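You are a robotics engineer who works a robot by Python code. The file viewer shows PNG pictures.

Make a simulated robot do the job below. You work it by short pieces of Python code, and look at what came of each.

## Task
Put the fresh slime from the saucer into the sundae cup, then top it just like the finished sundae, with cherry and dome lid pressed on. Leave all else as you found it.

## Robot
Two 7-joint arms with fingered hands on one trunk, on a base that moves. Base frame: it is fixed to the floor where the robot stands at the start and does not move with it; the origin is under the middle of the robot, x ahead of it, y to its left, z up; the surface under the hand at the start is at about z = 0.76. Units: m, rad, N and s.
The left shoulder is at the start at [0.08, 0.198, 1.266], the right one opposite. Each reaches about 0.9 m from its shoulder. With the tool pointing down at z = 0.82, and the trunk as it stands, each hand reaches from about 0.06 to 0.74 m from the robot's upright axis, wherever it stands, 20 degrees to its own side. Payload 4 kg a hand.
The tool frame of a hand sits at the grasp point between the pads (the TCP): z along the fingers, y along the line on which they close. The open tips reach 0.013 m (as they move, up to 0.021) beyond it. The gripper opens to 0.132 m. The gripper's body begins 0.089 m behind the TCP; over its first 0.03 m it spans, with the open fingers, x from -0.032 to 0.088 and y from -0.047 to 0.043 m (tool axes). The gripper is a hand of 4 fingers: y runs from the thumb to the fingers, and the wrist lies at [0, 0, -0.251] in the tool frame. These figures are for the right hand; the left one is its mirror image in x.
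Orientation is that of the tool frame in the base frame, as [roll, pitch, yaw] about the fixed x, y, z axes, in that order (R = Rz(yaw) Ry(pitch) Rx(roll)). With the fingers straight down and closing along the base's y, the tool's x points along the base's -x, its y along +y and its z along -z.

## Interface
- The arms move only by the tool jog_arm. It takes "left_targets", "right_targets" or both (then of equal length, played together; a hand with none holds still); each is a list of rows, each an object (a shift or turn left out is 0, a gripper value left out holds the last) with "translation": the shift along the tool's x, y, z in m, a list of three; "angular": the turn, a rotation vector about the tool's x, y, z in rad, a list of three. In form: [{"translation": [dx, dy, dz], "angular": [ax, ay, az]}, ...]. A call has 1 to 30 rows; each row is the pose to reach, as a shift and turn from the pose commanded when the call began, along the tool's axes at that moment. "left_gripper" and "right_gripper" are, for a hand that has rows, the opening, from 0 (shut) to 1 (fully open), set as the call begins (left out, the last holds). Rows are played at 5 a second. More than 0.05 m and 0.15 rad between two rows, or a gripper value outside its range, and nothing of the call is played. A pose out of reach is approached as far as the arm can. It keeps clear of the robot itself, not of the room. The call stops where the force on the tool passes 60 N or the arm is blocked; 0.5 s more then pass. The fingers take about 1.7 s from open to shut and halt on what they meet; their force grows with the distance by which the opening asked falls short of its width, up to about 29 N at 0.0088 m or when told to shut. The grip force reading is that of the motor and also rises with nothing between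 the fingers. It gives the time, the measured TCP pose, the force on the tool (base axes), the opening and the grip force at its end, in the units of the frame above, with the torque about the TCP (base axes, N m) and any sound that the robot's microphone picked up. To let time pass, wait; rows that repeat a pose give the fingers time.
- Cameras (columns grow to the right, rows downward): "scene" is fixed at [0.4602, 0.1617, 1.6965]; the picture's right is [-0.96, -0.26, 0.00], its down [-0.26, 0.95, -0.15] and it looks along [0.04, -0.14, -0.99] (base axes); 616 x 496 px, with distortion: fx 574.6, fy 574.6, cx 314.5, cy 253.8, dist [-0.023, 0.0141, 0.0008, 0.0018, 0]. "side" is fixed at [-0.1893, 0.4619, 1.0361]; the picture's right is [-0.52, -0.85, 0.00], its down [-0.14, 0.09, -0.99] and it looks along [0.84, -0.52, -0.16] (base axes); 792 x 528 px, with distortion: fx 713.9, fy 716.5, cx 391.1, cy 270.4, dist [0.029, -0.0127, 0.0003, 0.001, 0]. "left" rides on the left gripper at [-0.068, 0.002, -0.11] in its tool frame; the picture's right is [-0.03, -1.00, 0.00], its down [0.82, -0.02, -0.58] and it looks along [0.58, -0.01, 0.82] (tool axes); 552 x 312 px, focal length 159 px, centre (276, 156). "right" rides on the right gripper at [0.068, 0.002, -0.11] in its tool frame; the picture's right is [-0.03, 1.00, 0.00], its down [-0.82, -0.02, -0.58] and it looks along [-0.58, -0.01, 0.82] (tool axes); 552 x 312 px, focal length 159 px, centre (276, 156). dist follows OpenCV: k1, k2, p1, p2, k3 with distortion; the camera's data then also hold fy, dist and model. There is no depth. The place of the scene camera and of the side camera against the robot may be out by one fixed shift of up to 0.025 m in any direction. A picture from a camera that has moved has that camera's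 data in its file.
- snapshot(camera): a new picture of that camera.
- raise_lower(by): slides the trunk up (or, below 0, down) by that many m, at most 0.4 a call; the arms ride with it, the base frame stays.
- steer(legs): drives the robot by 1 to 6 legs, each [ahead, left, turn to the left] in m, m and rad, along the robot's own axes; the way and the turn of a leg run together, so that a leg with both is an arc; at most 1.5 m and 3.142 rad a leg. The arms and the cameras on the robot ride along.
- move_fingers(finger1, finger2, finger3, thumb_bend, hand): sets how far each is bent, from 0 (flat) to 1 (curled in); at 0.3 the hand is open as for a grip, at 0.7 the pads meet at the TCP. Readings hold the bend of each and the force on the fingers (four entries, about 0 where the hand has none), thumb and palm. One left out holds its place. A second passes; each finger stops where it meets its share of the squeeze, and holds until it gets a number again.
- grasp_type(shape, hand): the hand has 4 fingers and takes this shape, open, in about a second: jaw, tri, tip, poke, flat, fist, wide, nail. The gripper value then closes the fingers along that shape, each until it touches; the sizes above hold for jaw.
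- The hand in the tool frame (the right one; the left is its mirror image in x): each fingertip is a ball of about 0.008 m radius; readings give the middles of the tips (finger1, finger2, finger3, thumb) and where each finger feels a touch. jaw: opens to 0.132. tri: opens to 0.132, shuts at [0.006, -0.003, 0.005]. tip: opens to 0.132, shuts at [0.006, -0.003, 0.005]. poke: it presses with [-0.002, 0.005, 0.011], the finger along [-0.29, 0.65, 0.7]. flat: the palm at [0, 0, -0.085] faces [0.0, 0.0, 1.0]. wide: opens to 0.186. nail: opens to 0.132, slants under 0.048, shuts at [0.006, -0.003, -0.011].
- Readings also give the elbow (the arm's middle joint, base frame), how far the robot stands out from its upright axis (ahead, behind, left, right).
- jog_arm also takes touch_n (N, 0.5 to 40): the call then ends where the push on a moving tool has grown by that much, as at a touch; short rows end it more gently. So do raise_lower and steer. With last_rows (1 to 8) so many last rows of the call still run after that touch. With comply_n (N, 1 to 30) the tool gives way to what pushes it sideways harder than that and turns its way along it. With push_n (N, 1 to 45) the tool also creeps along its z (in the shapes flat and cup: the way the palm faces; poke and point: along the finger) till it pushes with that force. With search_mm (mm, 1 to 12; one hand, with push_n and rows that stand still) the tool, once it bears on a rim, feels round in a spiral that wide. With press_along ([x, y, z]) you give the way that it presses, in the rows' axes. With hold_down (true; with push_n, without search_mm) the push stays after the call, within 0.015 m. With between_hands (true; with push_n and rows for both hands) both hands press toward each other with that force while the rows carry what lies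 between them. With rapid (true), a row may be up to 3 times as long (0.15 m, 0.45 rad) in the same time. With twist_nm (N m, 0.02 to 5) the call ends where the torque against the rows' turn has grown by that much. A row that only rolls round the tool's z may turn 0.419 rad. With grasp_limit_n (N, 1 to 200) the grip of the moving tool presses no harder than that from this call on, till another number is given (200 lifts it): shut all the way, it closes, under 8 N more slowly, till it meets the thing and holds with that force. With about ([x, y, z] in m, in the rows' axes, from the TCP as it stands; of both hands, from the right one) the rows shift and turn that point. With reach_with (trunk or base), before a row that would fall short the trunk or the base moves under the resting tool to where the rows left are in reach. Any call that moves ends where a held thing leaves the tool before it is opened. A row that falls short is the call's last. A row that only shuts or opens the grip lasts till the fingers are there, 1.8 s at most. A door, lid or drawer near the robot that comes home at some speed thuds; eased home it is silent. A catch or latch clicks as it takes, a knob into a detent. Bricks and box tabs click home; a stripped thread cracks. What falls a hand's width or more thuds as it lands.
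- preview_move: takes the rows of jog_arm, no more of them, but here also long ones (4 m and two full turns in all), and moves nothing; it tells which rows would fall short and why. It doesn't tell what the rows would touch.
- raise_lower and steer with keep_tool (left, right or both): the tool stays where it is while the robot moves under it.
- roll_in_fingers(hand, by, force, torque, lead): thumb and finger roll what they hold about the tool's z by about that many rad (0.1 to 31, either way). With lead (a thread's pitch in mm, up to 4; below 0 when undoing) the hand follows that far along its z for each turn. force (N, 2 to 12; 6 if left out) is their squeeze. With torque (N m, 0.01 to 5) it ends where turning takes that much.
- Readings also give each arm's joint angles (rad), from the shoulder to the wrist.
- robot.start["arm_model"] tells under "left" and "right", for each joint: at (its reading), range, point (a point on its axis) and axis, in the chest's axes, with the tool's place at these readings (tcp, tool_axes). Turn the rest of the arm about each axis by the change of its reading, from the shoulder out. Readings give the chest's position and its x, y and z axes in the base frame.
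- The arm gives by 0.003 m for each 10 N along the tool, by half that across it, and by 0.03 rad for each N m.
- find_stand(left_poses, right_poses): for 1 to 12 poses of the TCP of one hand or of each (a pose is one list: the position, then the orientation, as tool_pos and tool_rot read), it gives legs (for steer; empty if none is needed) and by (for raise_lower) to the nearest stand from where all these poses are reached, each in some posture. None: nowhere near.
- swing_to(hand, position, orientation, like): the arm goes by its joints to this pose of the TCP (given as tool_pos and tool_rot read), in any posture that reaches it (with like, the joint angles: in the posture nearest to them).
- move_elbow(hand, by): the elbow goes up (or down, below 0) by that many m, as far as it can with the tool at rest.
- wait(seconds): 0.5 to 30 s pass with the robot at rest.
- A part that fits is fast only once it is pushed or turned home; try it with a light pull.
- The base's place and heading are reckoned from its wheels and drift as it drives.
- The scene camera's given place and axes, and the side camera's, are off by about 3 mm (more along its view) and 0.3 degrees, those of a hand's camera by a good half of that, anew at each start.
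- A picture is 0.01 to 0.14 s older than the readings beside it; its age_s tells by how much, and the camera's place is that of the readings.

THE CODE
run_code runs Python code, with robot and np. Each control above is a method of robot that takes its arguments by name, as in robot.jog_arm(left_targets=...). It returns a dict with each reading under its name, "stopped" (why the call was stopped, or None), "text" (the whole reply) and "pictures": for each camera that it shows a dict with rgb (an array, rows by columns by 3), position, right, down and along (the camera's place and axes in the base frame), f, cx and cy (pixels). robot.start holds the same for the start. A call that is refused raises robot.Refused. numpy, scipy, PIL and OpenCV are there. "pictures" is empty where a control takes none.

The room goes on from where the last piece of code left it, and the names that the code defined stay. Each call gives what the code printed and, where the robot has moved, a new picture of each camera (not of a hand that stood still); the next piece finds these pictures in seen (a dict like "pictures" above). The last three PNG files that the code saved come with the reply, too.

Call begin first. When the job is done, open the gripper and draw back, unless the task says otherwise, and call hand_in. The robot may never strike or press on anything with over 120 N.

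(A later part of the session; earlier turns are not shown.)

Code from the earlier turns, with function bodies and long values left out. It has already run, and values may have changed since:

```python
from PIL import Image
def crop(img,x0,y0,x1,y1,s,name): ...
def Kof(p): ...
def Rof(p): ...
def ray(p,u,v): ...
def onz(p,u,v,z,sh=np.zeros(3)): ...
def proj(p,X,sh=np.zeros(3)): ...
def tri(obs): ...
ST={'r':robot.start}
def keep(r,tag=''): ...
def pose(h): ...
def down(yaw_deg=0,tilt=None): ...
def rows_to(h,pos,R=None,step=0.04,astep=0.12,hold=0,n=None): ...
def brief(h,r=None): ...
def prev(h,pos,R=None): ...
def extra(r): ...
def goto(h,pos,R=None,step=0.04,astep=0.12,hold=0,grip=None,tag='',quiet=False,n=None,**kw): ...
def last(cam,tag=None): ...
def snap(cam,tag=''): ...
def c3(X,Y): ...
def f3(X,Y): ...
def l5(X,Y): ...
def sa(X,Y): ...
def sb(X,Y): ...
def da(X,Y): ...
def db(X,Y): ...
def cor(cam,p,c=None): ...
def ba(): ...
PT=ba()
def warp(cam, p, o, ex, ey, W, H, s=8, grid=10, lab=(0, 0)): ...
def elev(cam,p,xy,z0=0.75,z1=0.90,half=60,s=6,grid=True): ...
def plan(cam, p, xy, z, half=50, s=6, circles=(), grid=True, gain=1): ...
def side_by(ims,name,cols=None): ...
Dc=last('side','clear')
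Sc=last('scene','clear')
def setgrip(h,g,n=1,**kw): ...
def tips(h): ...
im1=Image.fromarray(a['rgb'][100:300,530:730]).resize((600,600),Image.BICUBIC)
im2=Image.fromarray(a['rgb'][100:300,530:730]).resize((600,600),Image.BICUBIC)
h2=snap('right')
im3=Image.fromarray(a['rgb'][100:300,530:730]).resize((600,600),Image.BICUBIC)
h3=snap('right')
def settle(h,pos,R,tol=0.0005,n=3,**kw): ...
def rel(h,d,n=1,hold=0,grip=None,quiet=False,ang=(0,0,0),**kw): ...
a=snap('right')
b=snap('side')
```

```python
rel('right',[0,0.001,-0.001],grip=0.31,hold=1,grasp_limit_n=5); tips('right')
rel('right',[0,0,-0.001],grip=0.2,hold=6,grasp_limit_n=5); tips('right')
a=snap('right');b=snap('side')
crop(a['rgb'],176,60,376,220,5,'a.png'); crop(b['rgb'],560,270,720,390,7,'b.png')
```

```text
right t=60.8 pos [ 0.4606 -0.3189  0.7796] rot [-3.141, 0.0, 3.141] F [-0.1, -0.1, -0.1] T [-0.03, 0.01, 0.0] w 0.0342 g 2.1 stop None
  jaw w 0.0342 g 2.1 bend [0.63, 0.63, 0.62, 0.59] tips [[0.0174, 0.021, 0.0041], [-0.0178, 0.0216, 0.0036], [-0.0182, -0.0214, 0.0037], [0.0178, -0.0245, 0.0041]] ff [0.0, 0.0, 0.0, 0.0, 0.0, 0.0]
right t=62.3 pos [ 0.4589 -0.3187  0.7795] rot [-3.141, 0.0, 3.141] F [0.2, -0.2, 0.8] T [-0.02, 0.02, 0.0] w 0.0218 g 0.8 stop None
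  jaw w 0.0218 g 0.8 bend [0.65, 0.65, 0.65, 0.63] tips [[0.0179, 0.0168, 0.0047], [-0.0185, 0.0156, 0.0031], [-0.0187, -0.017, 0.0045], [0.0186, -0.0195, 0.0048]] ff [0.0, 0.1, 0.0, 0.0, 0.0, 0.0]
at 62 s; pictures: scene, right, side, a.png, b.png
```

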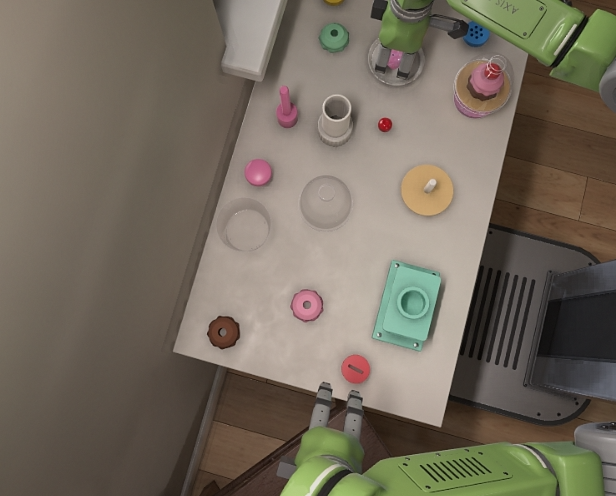

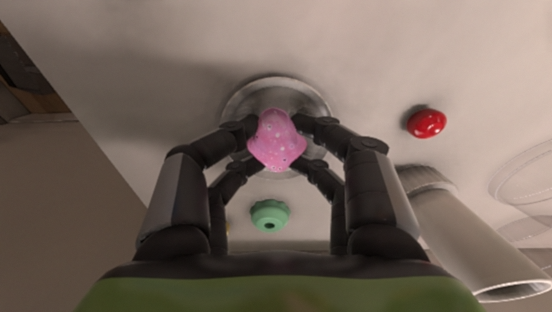

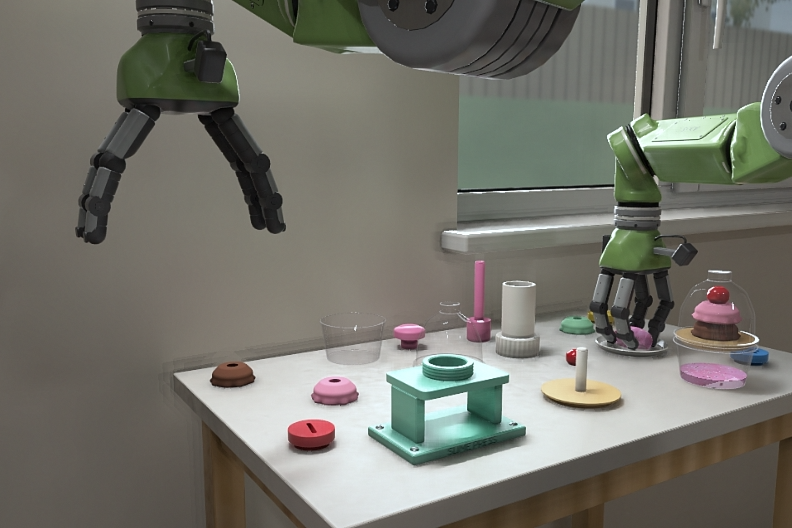

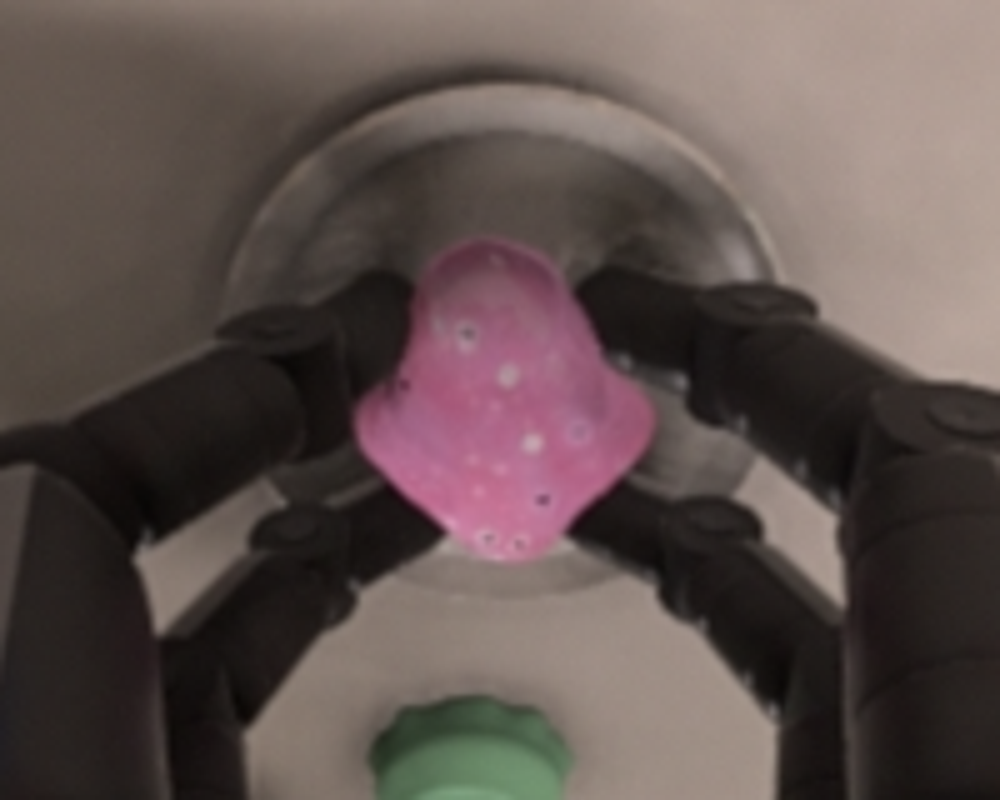

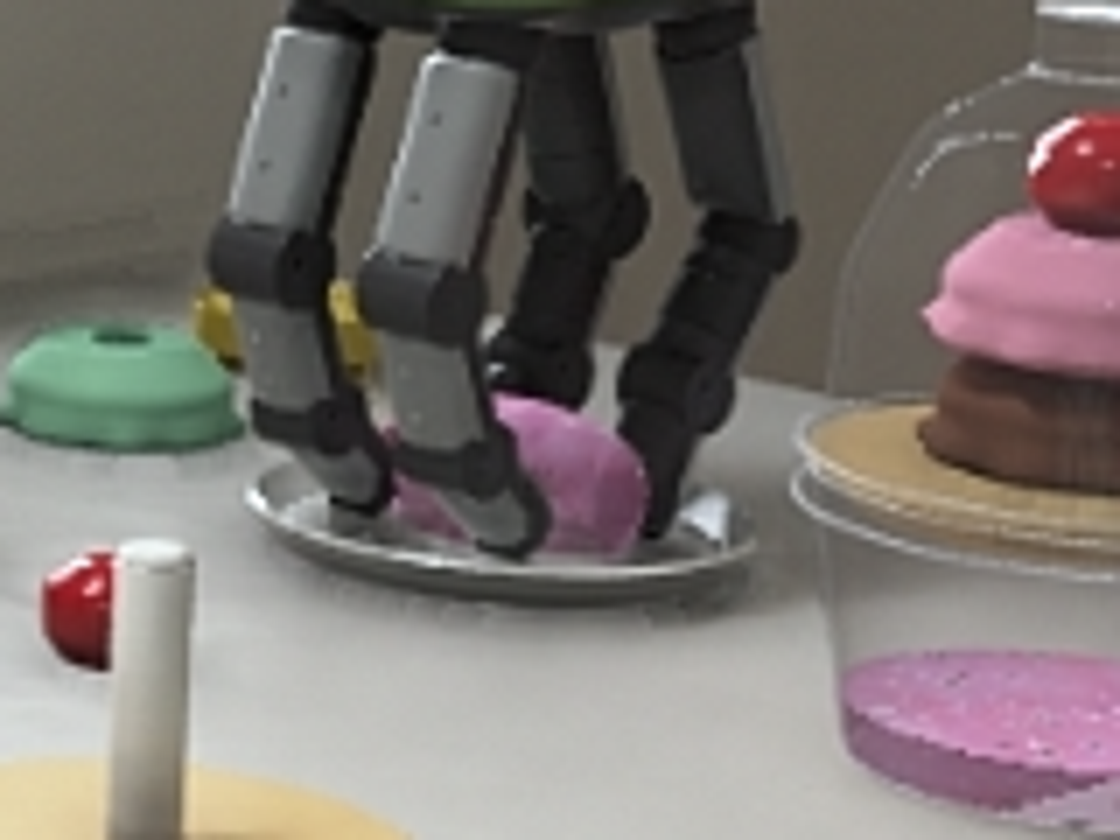

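```python
print(ST['r']['chest position'])
prev('right',[0.621,0.031,0.795],down(0))
prev('right',[0.621,0.031,0.89],down(0))
rel('right',[0,0,0.025],n=3); tips('right')
a=snap('right');b=snap('side')
crop(a['rgb'],176,60,376,220,5,'a.png'); crop(b['rgb'],560,270,720,390,7,'b.png')
```

```text
[0.0022, -0.0009, 1.3562]
right hand would fall short: row 8 (row 8: the arm is stretched; short by 0.025 m and 0.0 rad; the last pose is in reach with the trunk moved by -0.05 m; with reach_with the robot looks for a place from which the rows are in reach)
right fingertips at the last pose, as now bent (base frame): [[0.604, 0.048, 0.79], [0.64, 0.047, 0.791], [0.64, 0.014, 0.79], [0.604, 0.012, 0.79]]
every row is in reach
right fingertips at the last pose, as now bent (base frame): [[0.604, 0.048, 0.885], [0.64, 0.046, 0.886], [0.64, 0.013, 0.885], [0.604, 0.012, 0.885]]
right t=63.4 pos [ 0.4596 -0.3173  0.8016] rot [-3.141, 0.0, 3.141] F [0.4, 0.3, -0.4] T [-0.02, -0.01, 0.01] w 0.0206 g 0.4 stop None
  jaw w 0.0206 g 0.4 bend [0.65, 0.65, 0.64, 0.63] tips [[0.0179, 0.0168, 0.0047], [-0.018, 0.0171, 0.0049], [-0.0183, -0.018, 0.0048], [0.0186, -0.0195, 0.0048]] ff [0.1, 0.0, 0.0, 0.0, 0.0, 0.0]
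at 63 s; pictures: scene, right, side, a.png, b.png
```

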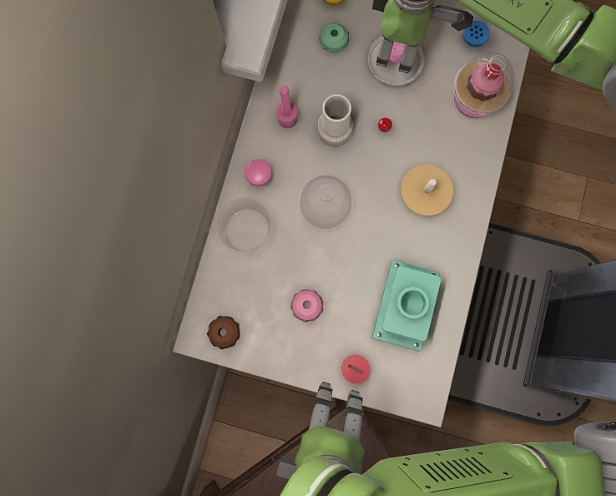

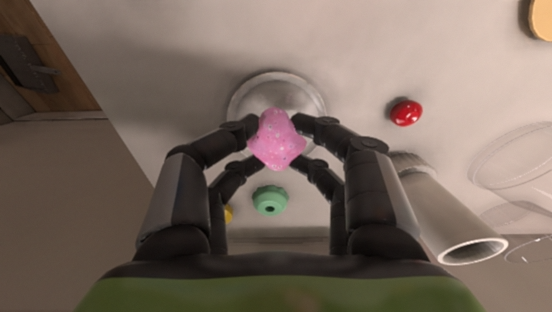

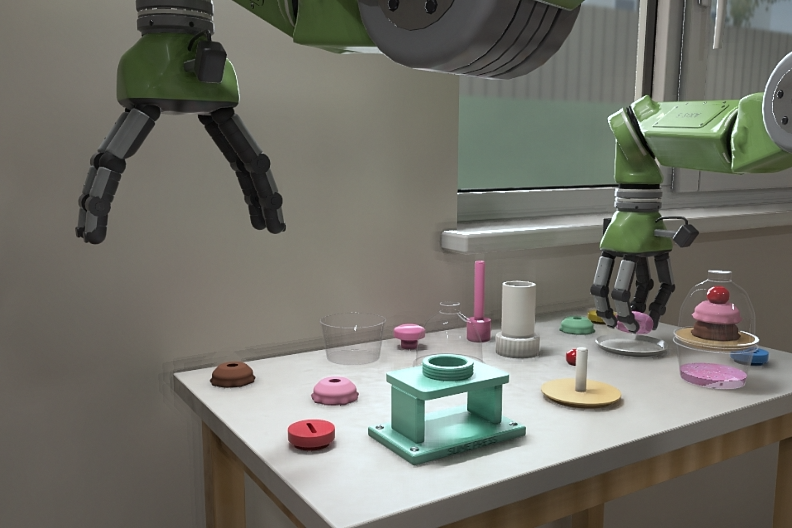

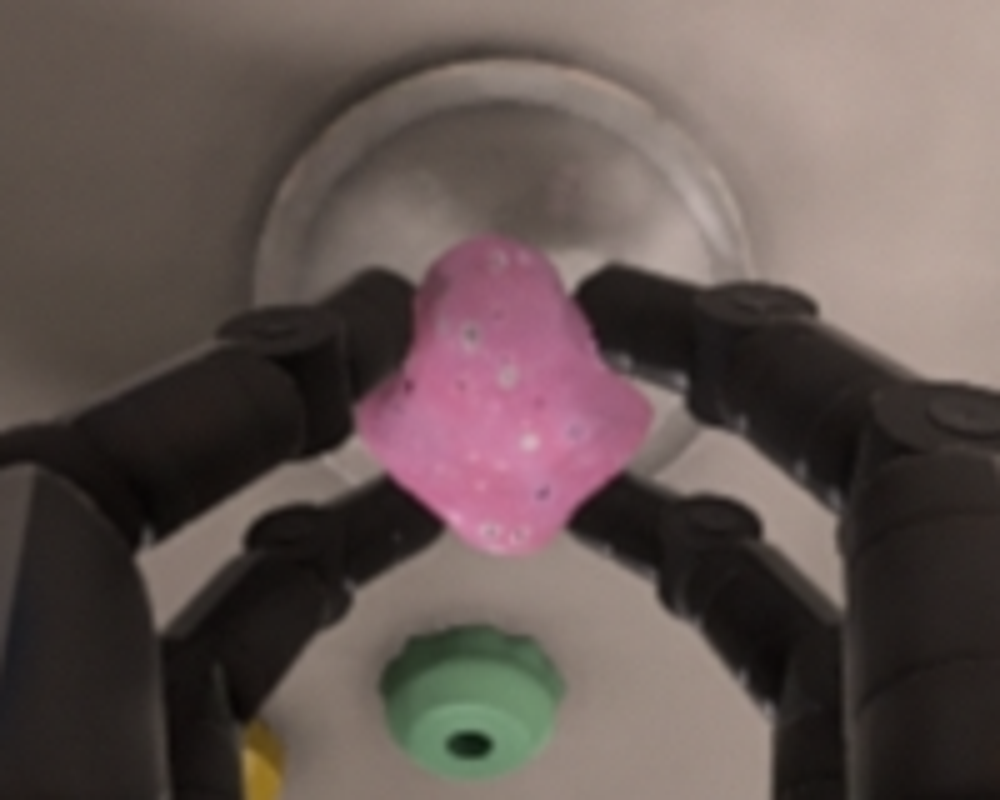

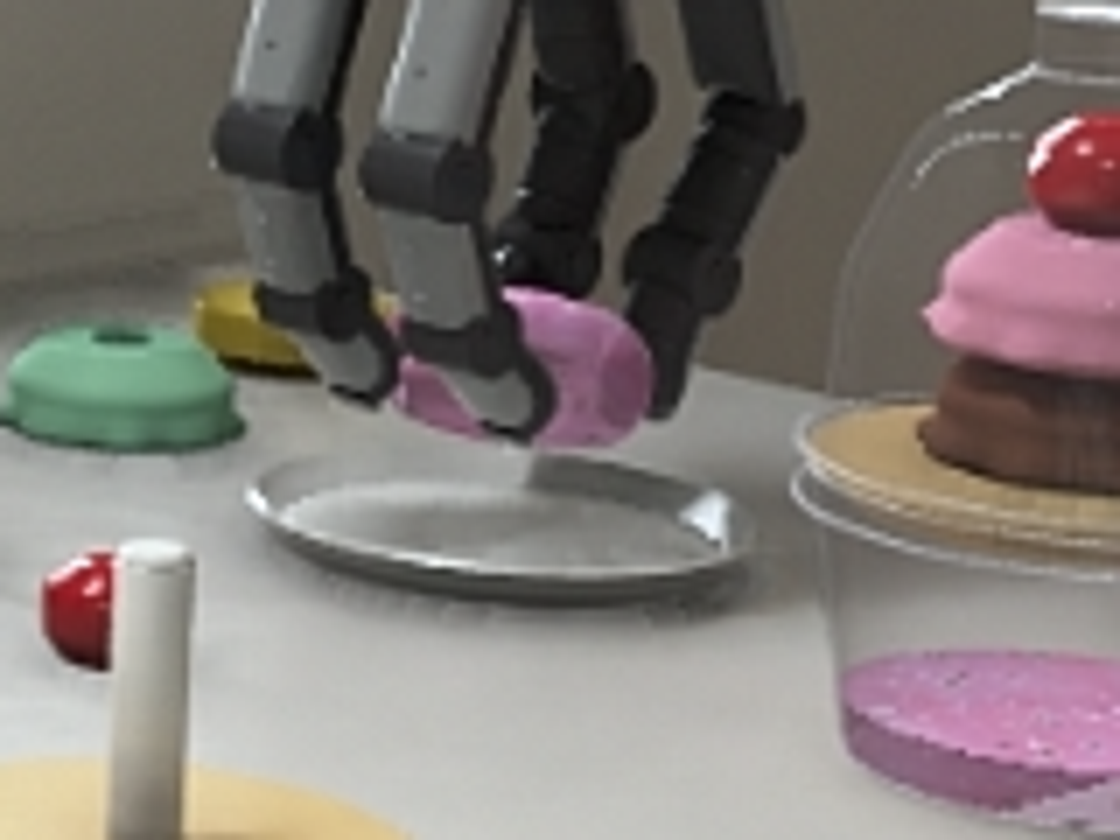

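```python
def path(h,wps,R=None,step=0.03,hold=0,grip=None,**kw):
    p0,R0_=pose(h); R=R or R0_
    pts=[p0]+[np.array(w,float) for w in wps]; out=[]
    for a,b in zip(pts[:-1],pts[1:]):
        n=int(max(1,np.ceil(np.linalg.norm(b-a)/step))); out+=[a+(b-a)*(i+1)/n for i in range(n)]
    av=(R0_.inv()*R).as_rotvec()
    rows=[{'translation':R0_.inv().apply(p-p0).tolist(),'angular':(av*(i+1)/len(out)).tolist()} for i,p in enumerate(out)]
    rows+=[rows[-1]]*hold
    a={h+'_targets':rows}
    if grip is not None: a[h+'_gripper']=grip
    r=keep(robot.jog_arm(**a,**kw)); brief(h)
    for l in r['text'].split('\n'):
        if l.split(':')[0] not in r and 'joints allow' not in l: print('  >',l)
    return r
r=path('right',[[0.455,-0.315,0.87],[0.445,-0.25,0.90],[0.45,-0.10,0.905],[0.53,0.0,0.91],[0.621,0.031,0.91]],down(0),step=0.032)
if not r['stopped']:
    keep(robot.raise_lower(by=-0.065)); brief('right'); tips('right')
a=snap('right','overcup');b=snap('side');c=snap('scene')
cup=np.array([0.6208,0.031])
side_by([plan('right',a,cup,0.812,half=60,circles=(43,),gain=2),elev('side',b,cup,0.75,0.87)],'a.png')
```

```text
right t=68.5 pos [0.6204 0.0275 0.9122] rot [-3.139, 0.0, 3.141] F [-0.3, -0.4, -0.2] T [-0.01, 0.0, -0.04] w 0.021 g 0.3 stop None
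right t=69.9 pos [0.621  0.0286 0.8474] rot [-3.139, 0.0, 3.141] F [-0.2, 0.2, 0.4] T [0.01, -0.02, 0.02] w 0.021 g 0.7 stop None
  jaw w 0.021 g 0.7 bend [0.65, 0.65, 0.64, 0.63] tips [[0.0179, 0.0168, 0.0047], [-0.018, 0.0171, 0.0049], [-0.0183, -0.018, 0.0048], [0.0186, -0.0195, 0.0048]] ff [0.1, 0.1, 0.0, 0.0, 0.1, 0.0]
at 70 s; pictures: scene, right, left, side, a.png
```

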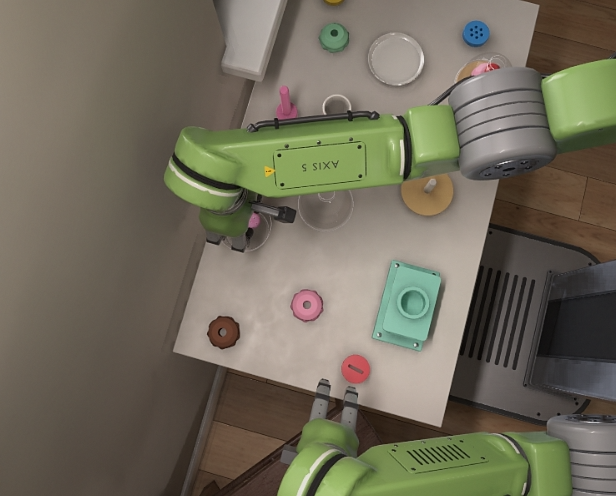

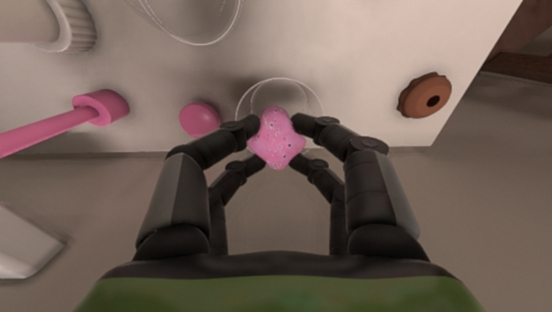

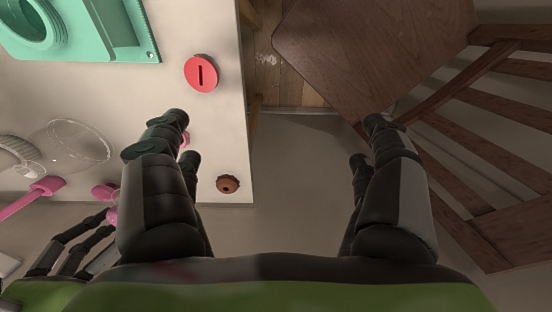

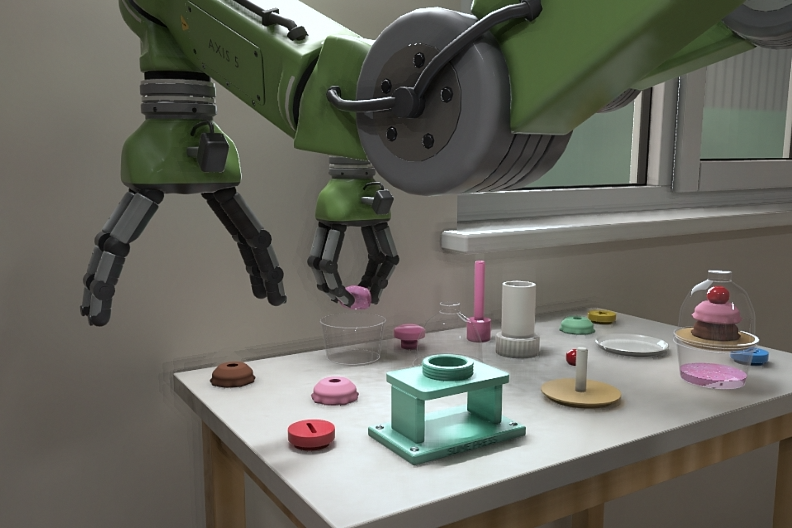

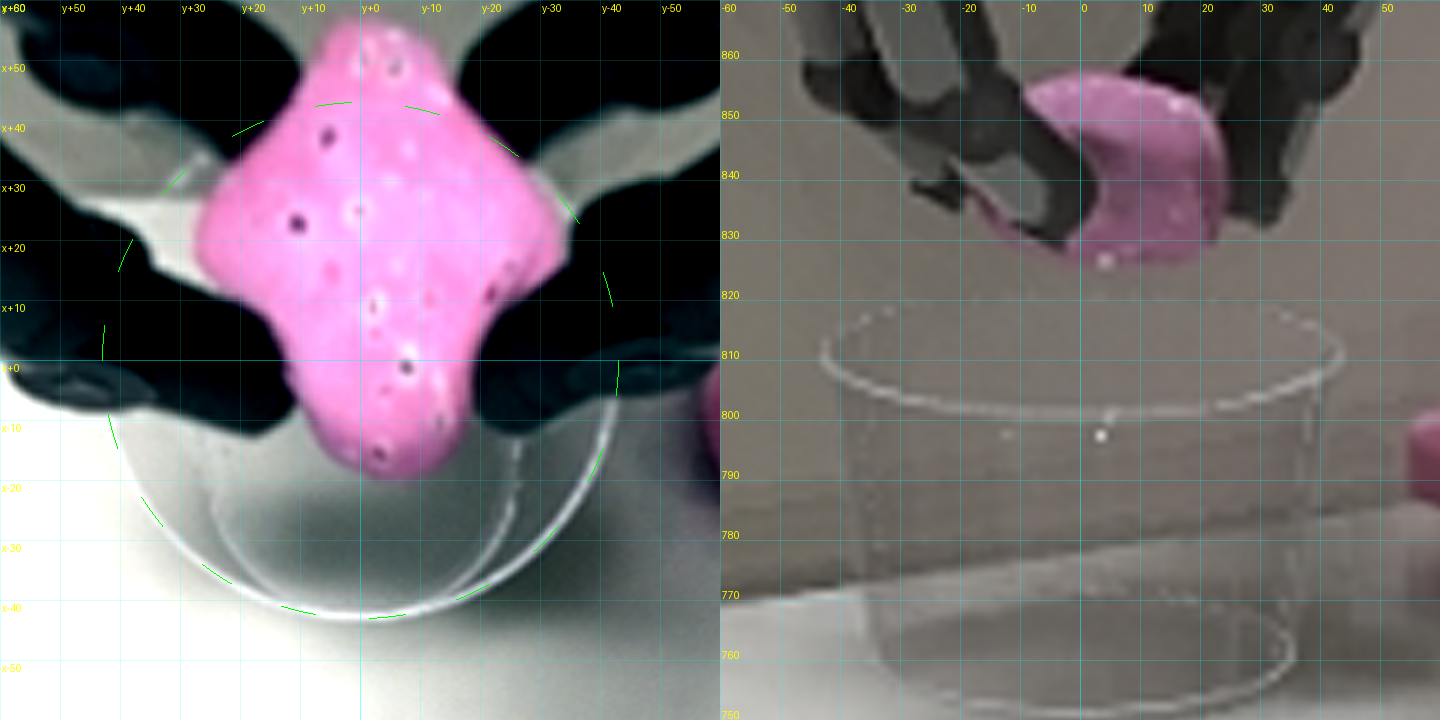

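```python
rel('right',[0,0.0025,0.826-0.8474],n=3,hold=1,touch_n=3)
setgrip('right',0.30); tips('right')
setgrip('right',0.42); tips('right')
keep(robot.wait(seconds=1.0))
a=snap('right','overcup');b=snap('side')
side_by([plan('right',a,cup,0.812,half=60,circles=(43,),gain=1),elev('side',b,cup,0.75,0.87)],'a.png')
```

```text
right t=71.2 pos [0.6207 0.0314 0.8255] rot [-3.139, 0.0, 3.141] F [0.3, 0.1, -0.5] T [-0.03, 0.02, 0.0] w 0.021 g 0.7 stop None
  jaw w 0.0396 g 0.1 bend [0.58, 0.58, 0.58, 0.58] tips [[0.0181, 0.028, 0.0042], [-0.018, 0.0278, 0.0049], [-0.0187, -0.0282, 0.0049], [0.0178, -0.0275, 0.0046]] ff [0.0, 0.1, 0.5, 0.1, 0.0, 0.0]
  jaw w 0.0559 g 0.1 bend [0.54, 0.53, 0.52, 0.53] tips [[0.0186, 0.0353, 0.0056], [-0.018, 0.036, 0.0049], [-0.0181, -0.0369, 0.0048], [0.018, -0.0363, 0.0049]] ff [0.1, 0.0, 0.3, 0.0, 0.4, 0.0]
at 74 s; pictures: scene, right, side, a.png
```

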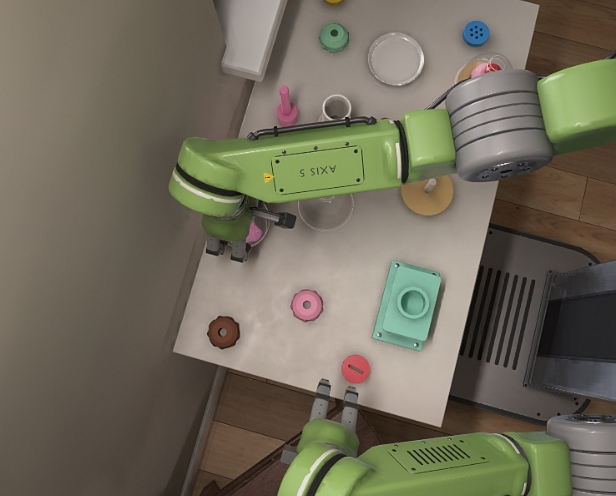

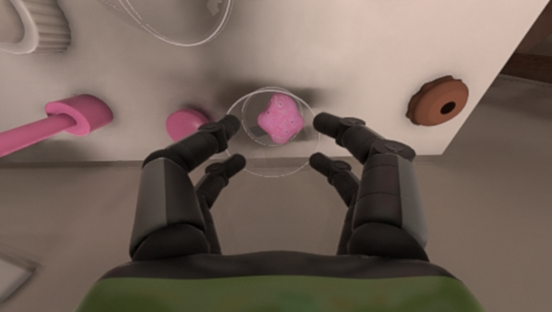

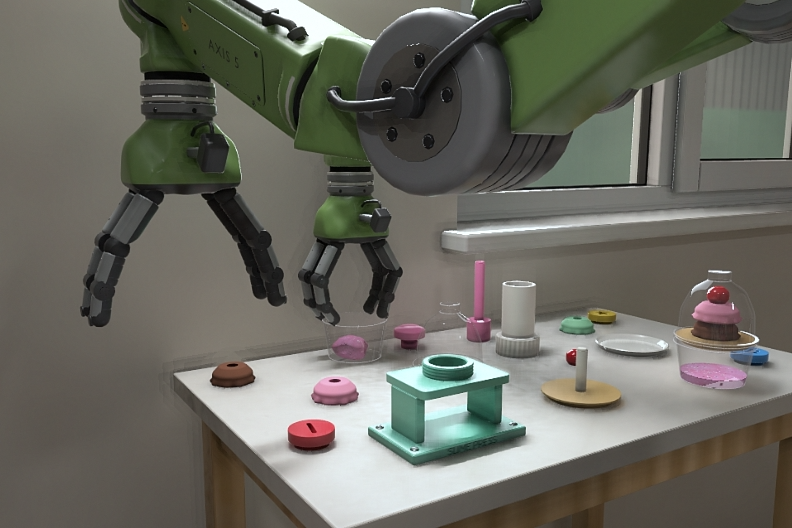

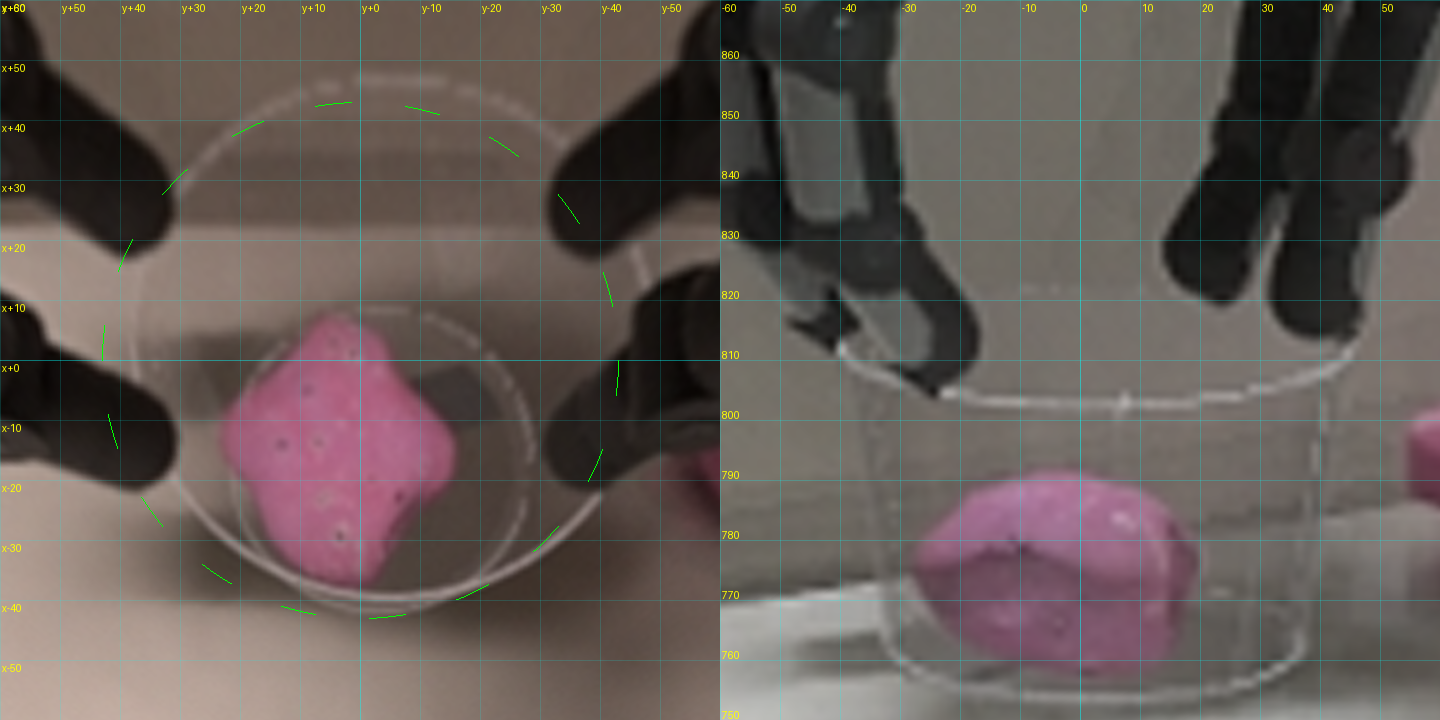

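```python
rel('right',[0,0,0.012],n=2); rel('right',[0,0,0.03],n=2,hold=1,grip=0.8)
a=snap('right','cup1');b=snap('side','cup1')
cup=np.array([0.624,0.027])
side_by([plan('right',a,cup,0.812,half=60,circles=(43,),gain=2),elev('side',b,cup,0.75,0.87)],'a.png')
```

```text
right t=75.1 pos [0.6208 0.0318 0.8385] rot [-3.141, 0.002, 3.141] F [-0.2, -0.3, 0.0] T [-0.02, 0.02, -0.01] w 0.0555 g 0.1 stop None
right t=76.2 pos [0.6214 0.0315 0.8675] rot [-3.139, 0.0, 3.141] F [0.5, -0.5, -0.1] T [0.03, 0.03, 0.02] w 0.1033 g 0.0 stop None
at 76 s; pictures: scene, right, side, a.png
```

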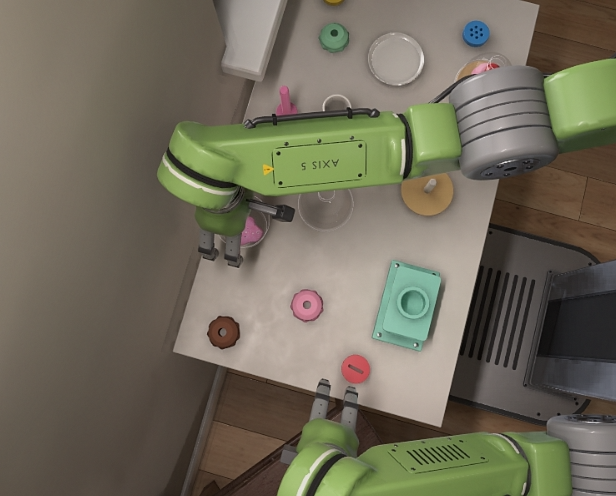

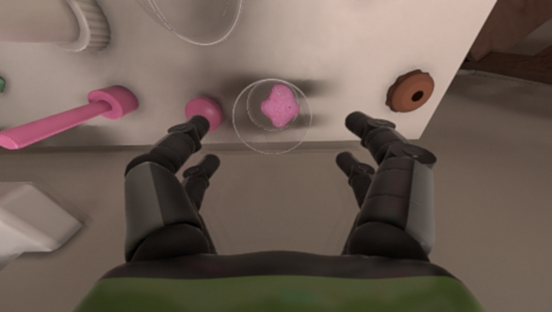

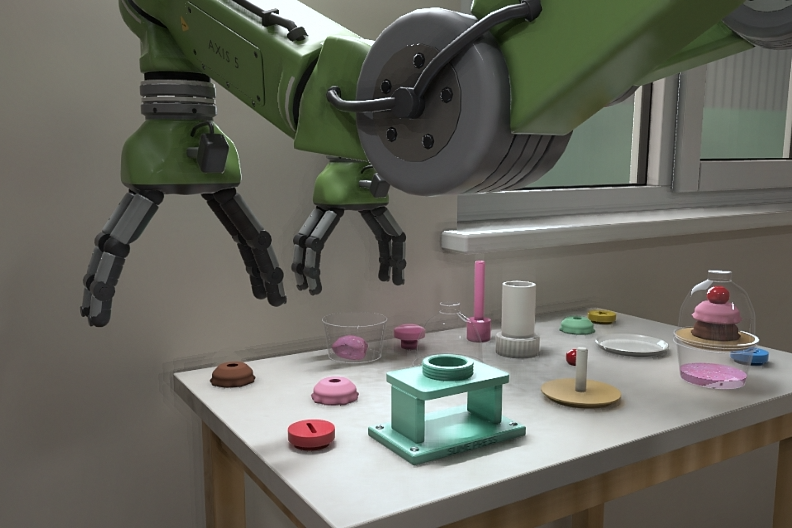

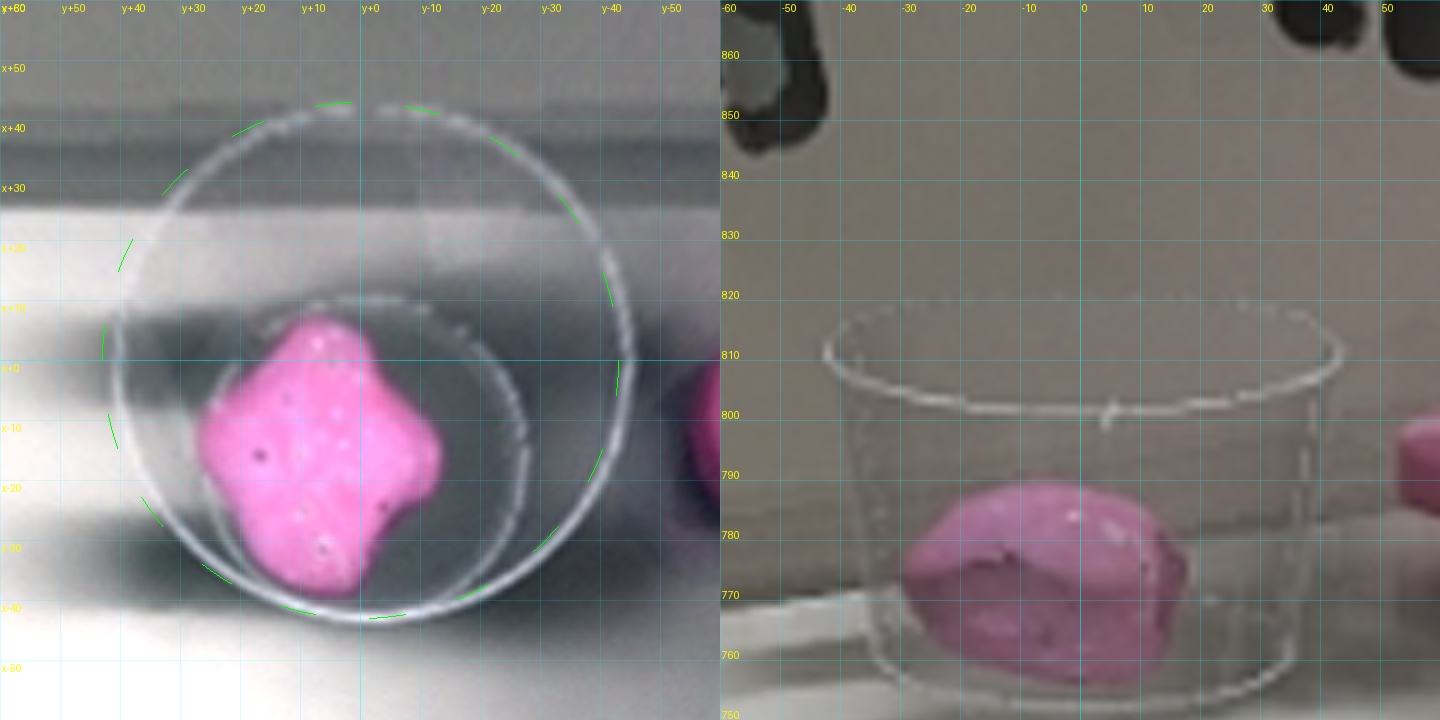

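```python
cup=np.array([0.6235,0.0255])
q=cor('scene',Sc)
crop(Sc['rgb'],140,330,300,496,6,'a.png')
for uv in [(225,369),(213,420),(192,490)]: print(onz(q,*uv,0.0))
print('sill',tri([(q,262,79),(cor('side',Dc),466,236)]),tri([(q,222,66),(cor('side',Dc),442,232)]))
path('right',[[0.60,0.03,0.90],[0.48,-0.03,0.90],[0.371,-0.111,0.885]],down(0),grip=0.35)
print(ST['r']['chest position'],ST['r']['stands out'])
a=snap('right','wafer');b=snap('side')
side_by([plan('right',a,PT['post'],0.8153,half=30,s=10,circles=(6,)),plan('right',a,PT['post'],0.768,half=50,circles=(43,))],'b.png')
```

```text
[0.6957 0.3267 0.    ]
[0.6882 0.4733 0.    ]
[0.6906 0.6727 0.    ]
sill (array([ 0.6371, -0.1656,  0.909 ]), [array([ 0.6, -0.5]), array([-0.9,  0.2])]) (array([ 0.6991, -0.1686,  0.9092]), [array([-0.,  0.]), array([-0.,  0.])])
right t=79.2 pos [ 0.3697 -0.1112  0.8852] rot [3.137, 0.004, 3.141] F [-1.1, 0.0, 0.0] T [0.03, 0.01, -0.02] w 0.0462 g 0.1 stop None
[0.0021, 0.0005, 1.3035] [0.469, 0.275, 0.384, 0.296]
at 79 s; pictures: scene, right, side, a.png, b.png
```

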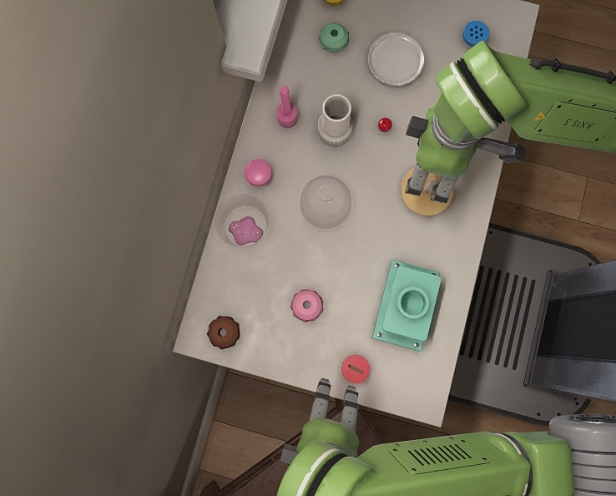

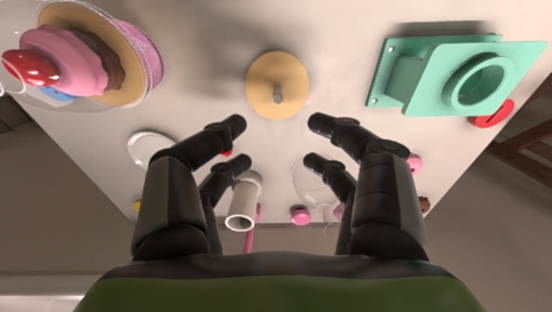

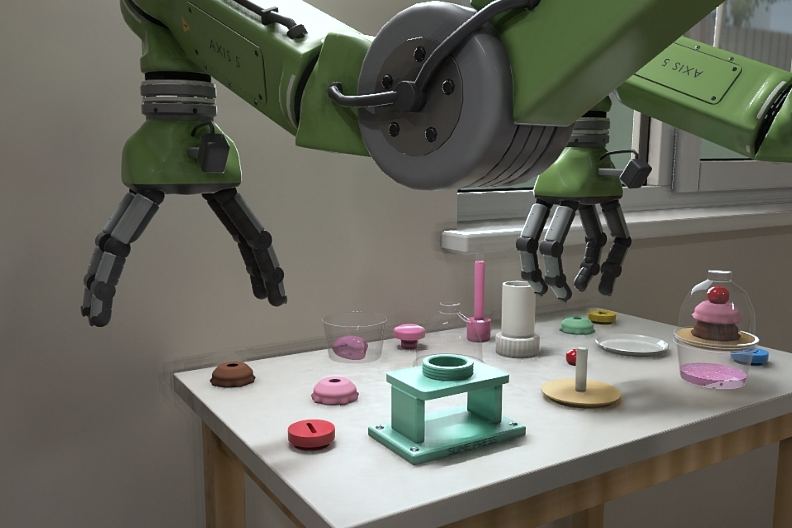

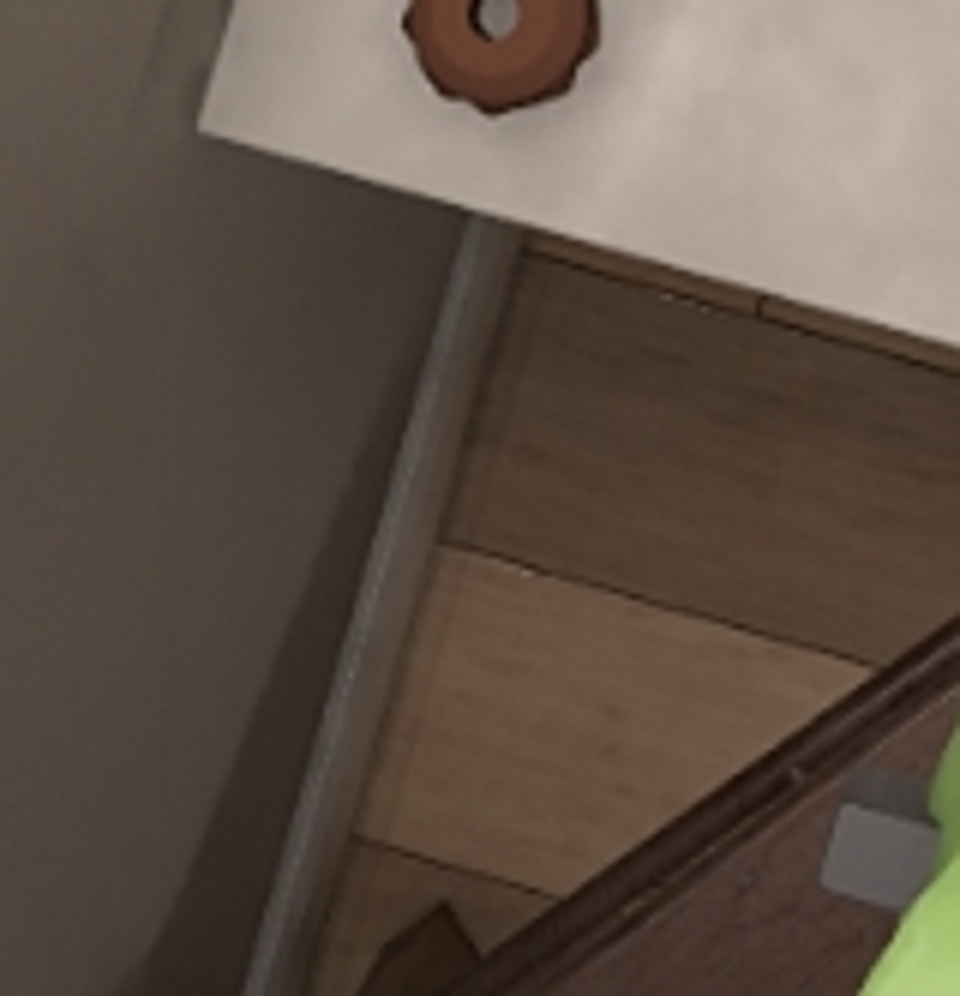

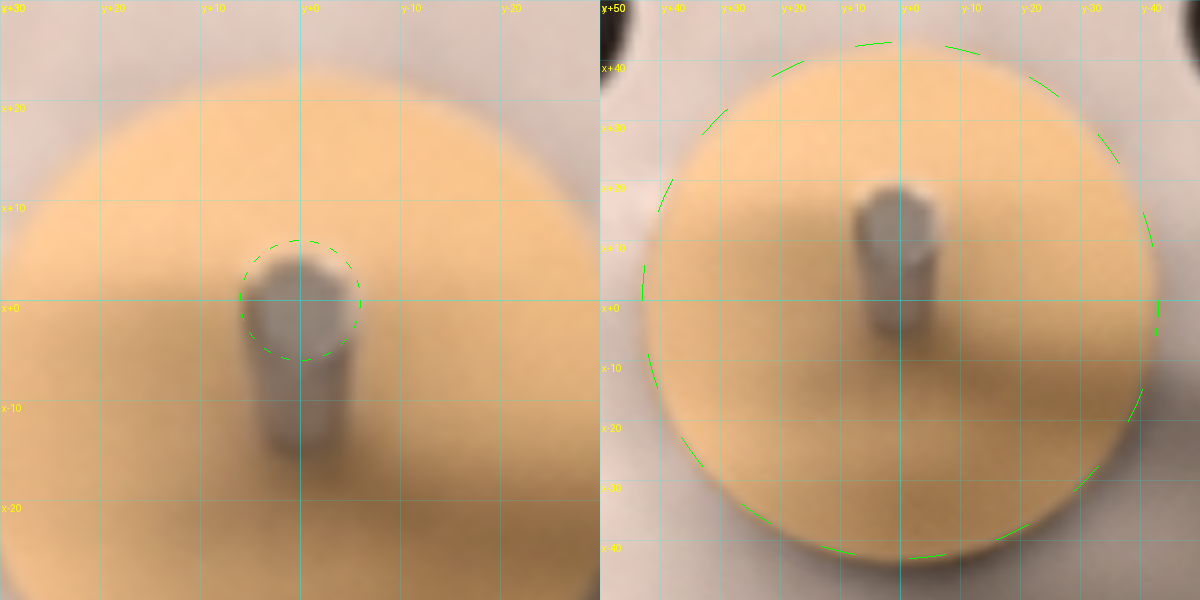

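```python
path('left',[[0.50,0.16,0.90],[0.6235,0.0255,0.87]],down(180),grip=0.72,hold=2)
tips('left')
a=snap('left','cup2');b=snap('side');c=snap('scene')
side_by([plan('left',a,cup,0.812,half=60,circles=(43,),gain=2),elev('side',b,cup,0.75,0.87)],'a.png')
```

```text
left t=82.4 pos [0.6228 0.0243 0.871 ] rot [-3.139, -0.003, -0.002] F [0.9, -0.5, -0.5] T [0.0, -0.01, 0.03] w 0.0927 g 0.1 stop None
  jaw w 0.0927 g 0.1 bend [0.42, 0.42, 0.41, 0.42] tips [[-0.0179, 0.0552, 0.0046], [0.0181, 0.0549, 0.005], [0.018, -0.0544, 0.0043], [-0.0176, -0.0547, 0.0048]] ff [0.0, 0.1, 0.0, 0.1, 0.1, 0.0]
at 82 s; pictures: scene, left, side, a.png
```

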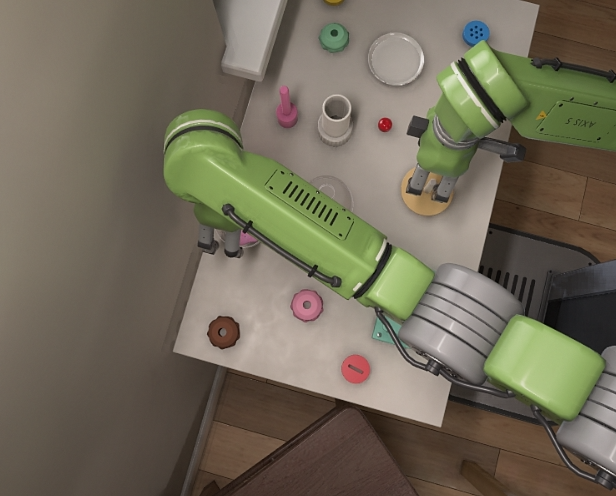

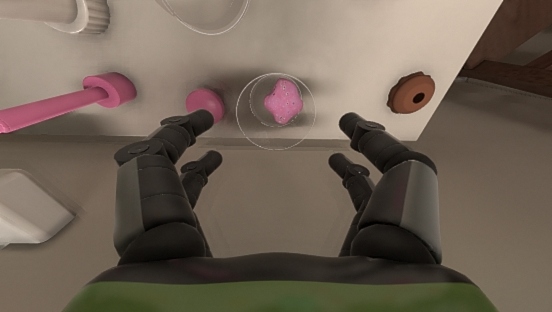

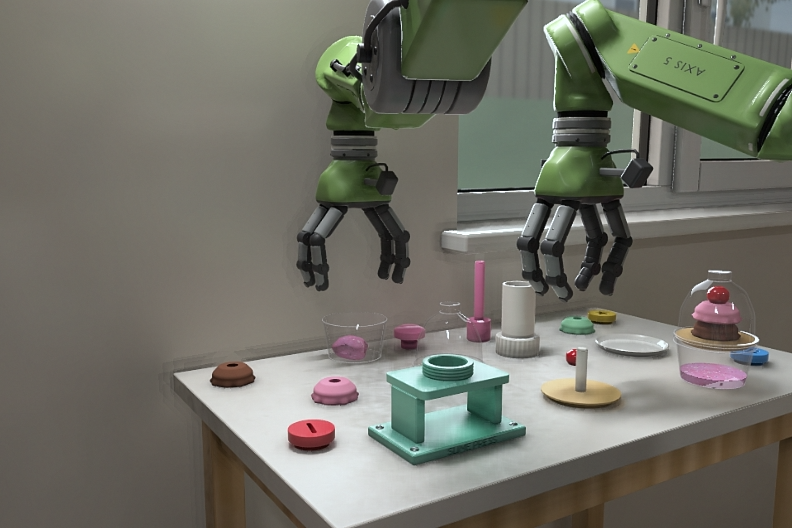

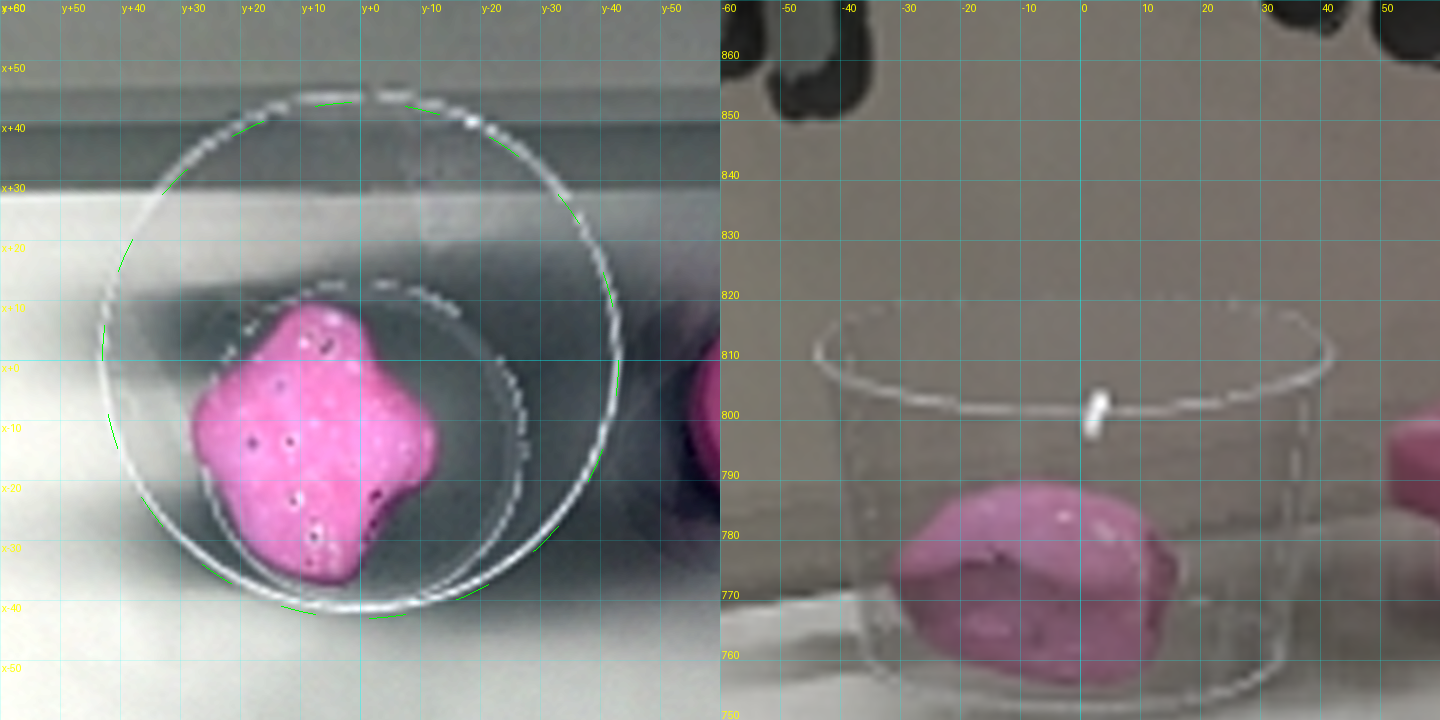

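```python
goto('left',[0.6243,0.0258,0.83],down(180),hold=1,step=0.02)
goto('left',[0.6243,0.0258,0.800],down(180),step=0.006,touch_n=3); tips('left')
rel('left',[0,0,0],grip=0.45,hold=8,grasp_limit_n=5); tips('left')
a=snap('left');b=snap('side')
side_by([plan('left',a,cup,0.812,half=60,circles=(43,),gain=2),elev('side',b,cup,0.75,0.87)],'a.png')
```

```text
left t=83.5 pos [0.6254 0.0266 0.8291] rot [-3.139, 0.0, 0.004] F [-0.3, -0.1, -0.2] T [-0.01, -0.02, -0.02] w 0.0927 g 0.1 stop None
  > left joints allow a turn about the tool's z of: [4.363, -1.745]
left t=85.2 pos [0.623  0.0264 0.8017] rot [3.139, 0.0, -0.004] F [-0.6, -0.1, -0.3] T [0.01, -0.02, 0.02] w 0.0927 g 0.1 stop None
  > left joints allow a turn about the tool's z of: [4.363, -1.571]
  jaw w 0.0927 g 0.1 bend [0.42, 0.42, 0.41, 0.42] tips [[-0.0179, 0.0552, 0.0046], [0.0181, 0.0549, 0.005], [0.018, -0.0544, 0.0043], [-0.0176, -0.0547, 0.0048]] ff [0.0, 0.0, 0.0, 0.0, 0.0, 0.1]
left t=87.7 pos [0.623  0.0263 0.8016] rot [3.139, 0.0, -0.004] F [0.7, 0.1, -0.2] T [0.02, 0.01, 0.01] w 0.07 g 4.9 stop None
  jaw w 0.07 g 4.9 bend [0.51, 0.51, 0.49, 0.48] tips [[-0.0174, 0.0394, 0.0057], [0.0185, 0.0391, 0.0056], [0.0185, -0.0432, 0.0045], [-0.0181, -0.0462, 0.0046]] ff [3.5, 2.8, 5.8, 0.0, 0.6, 0.0]
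at 88 s; pictures: scene, left, side, a.png
```

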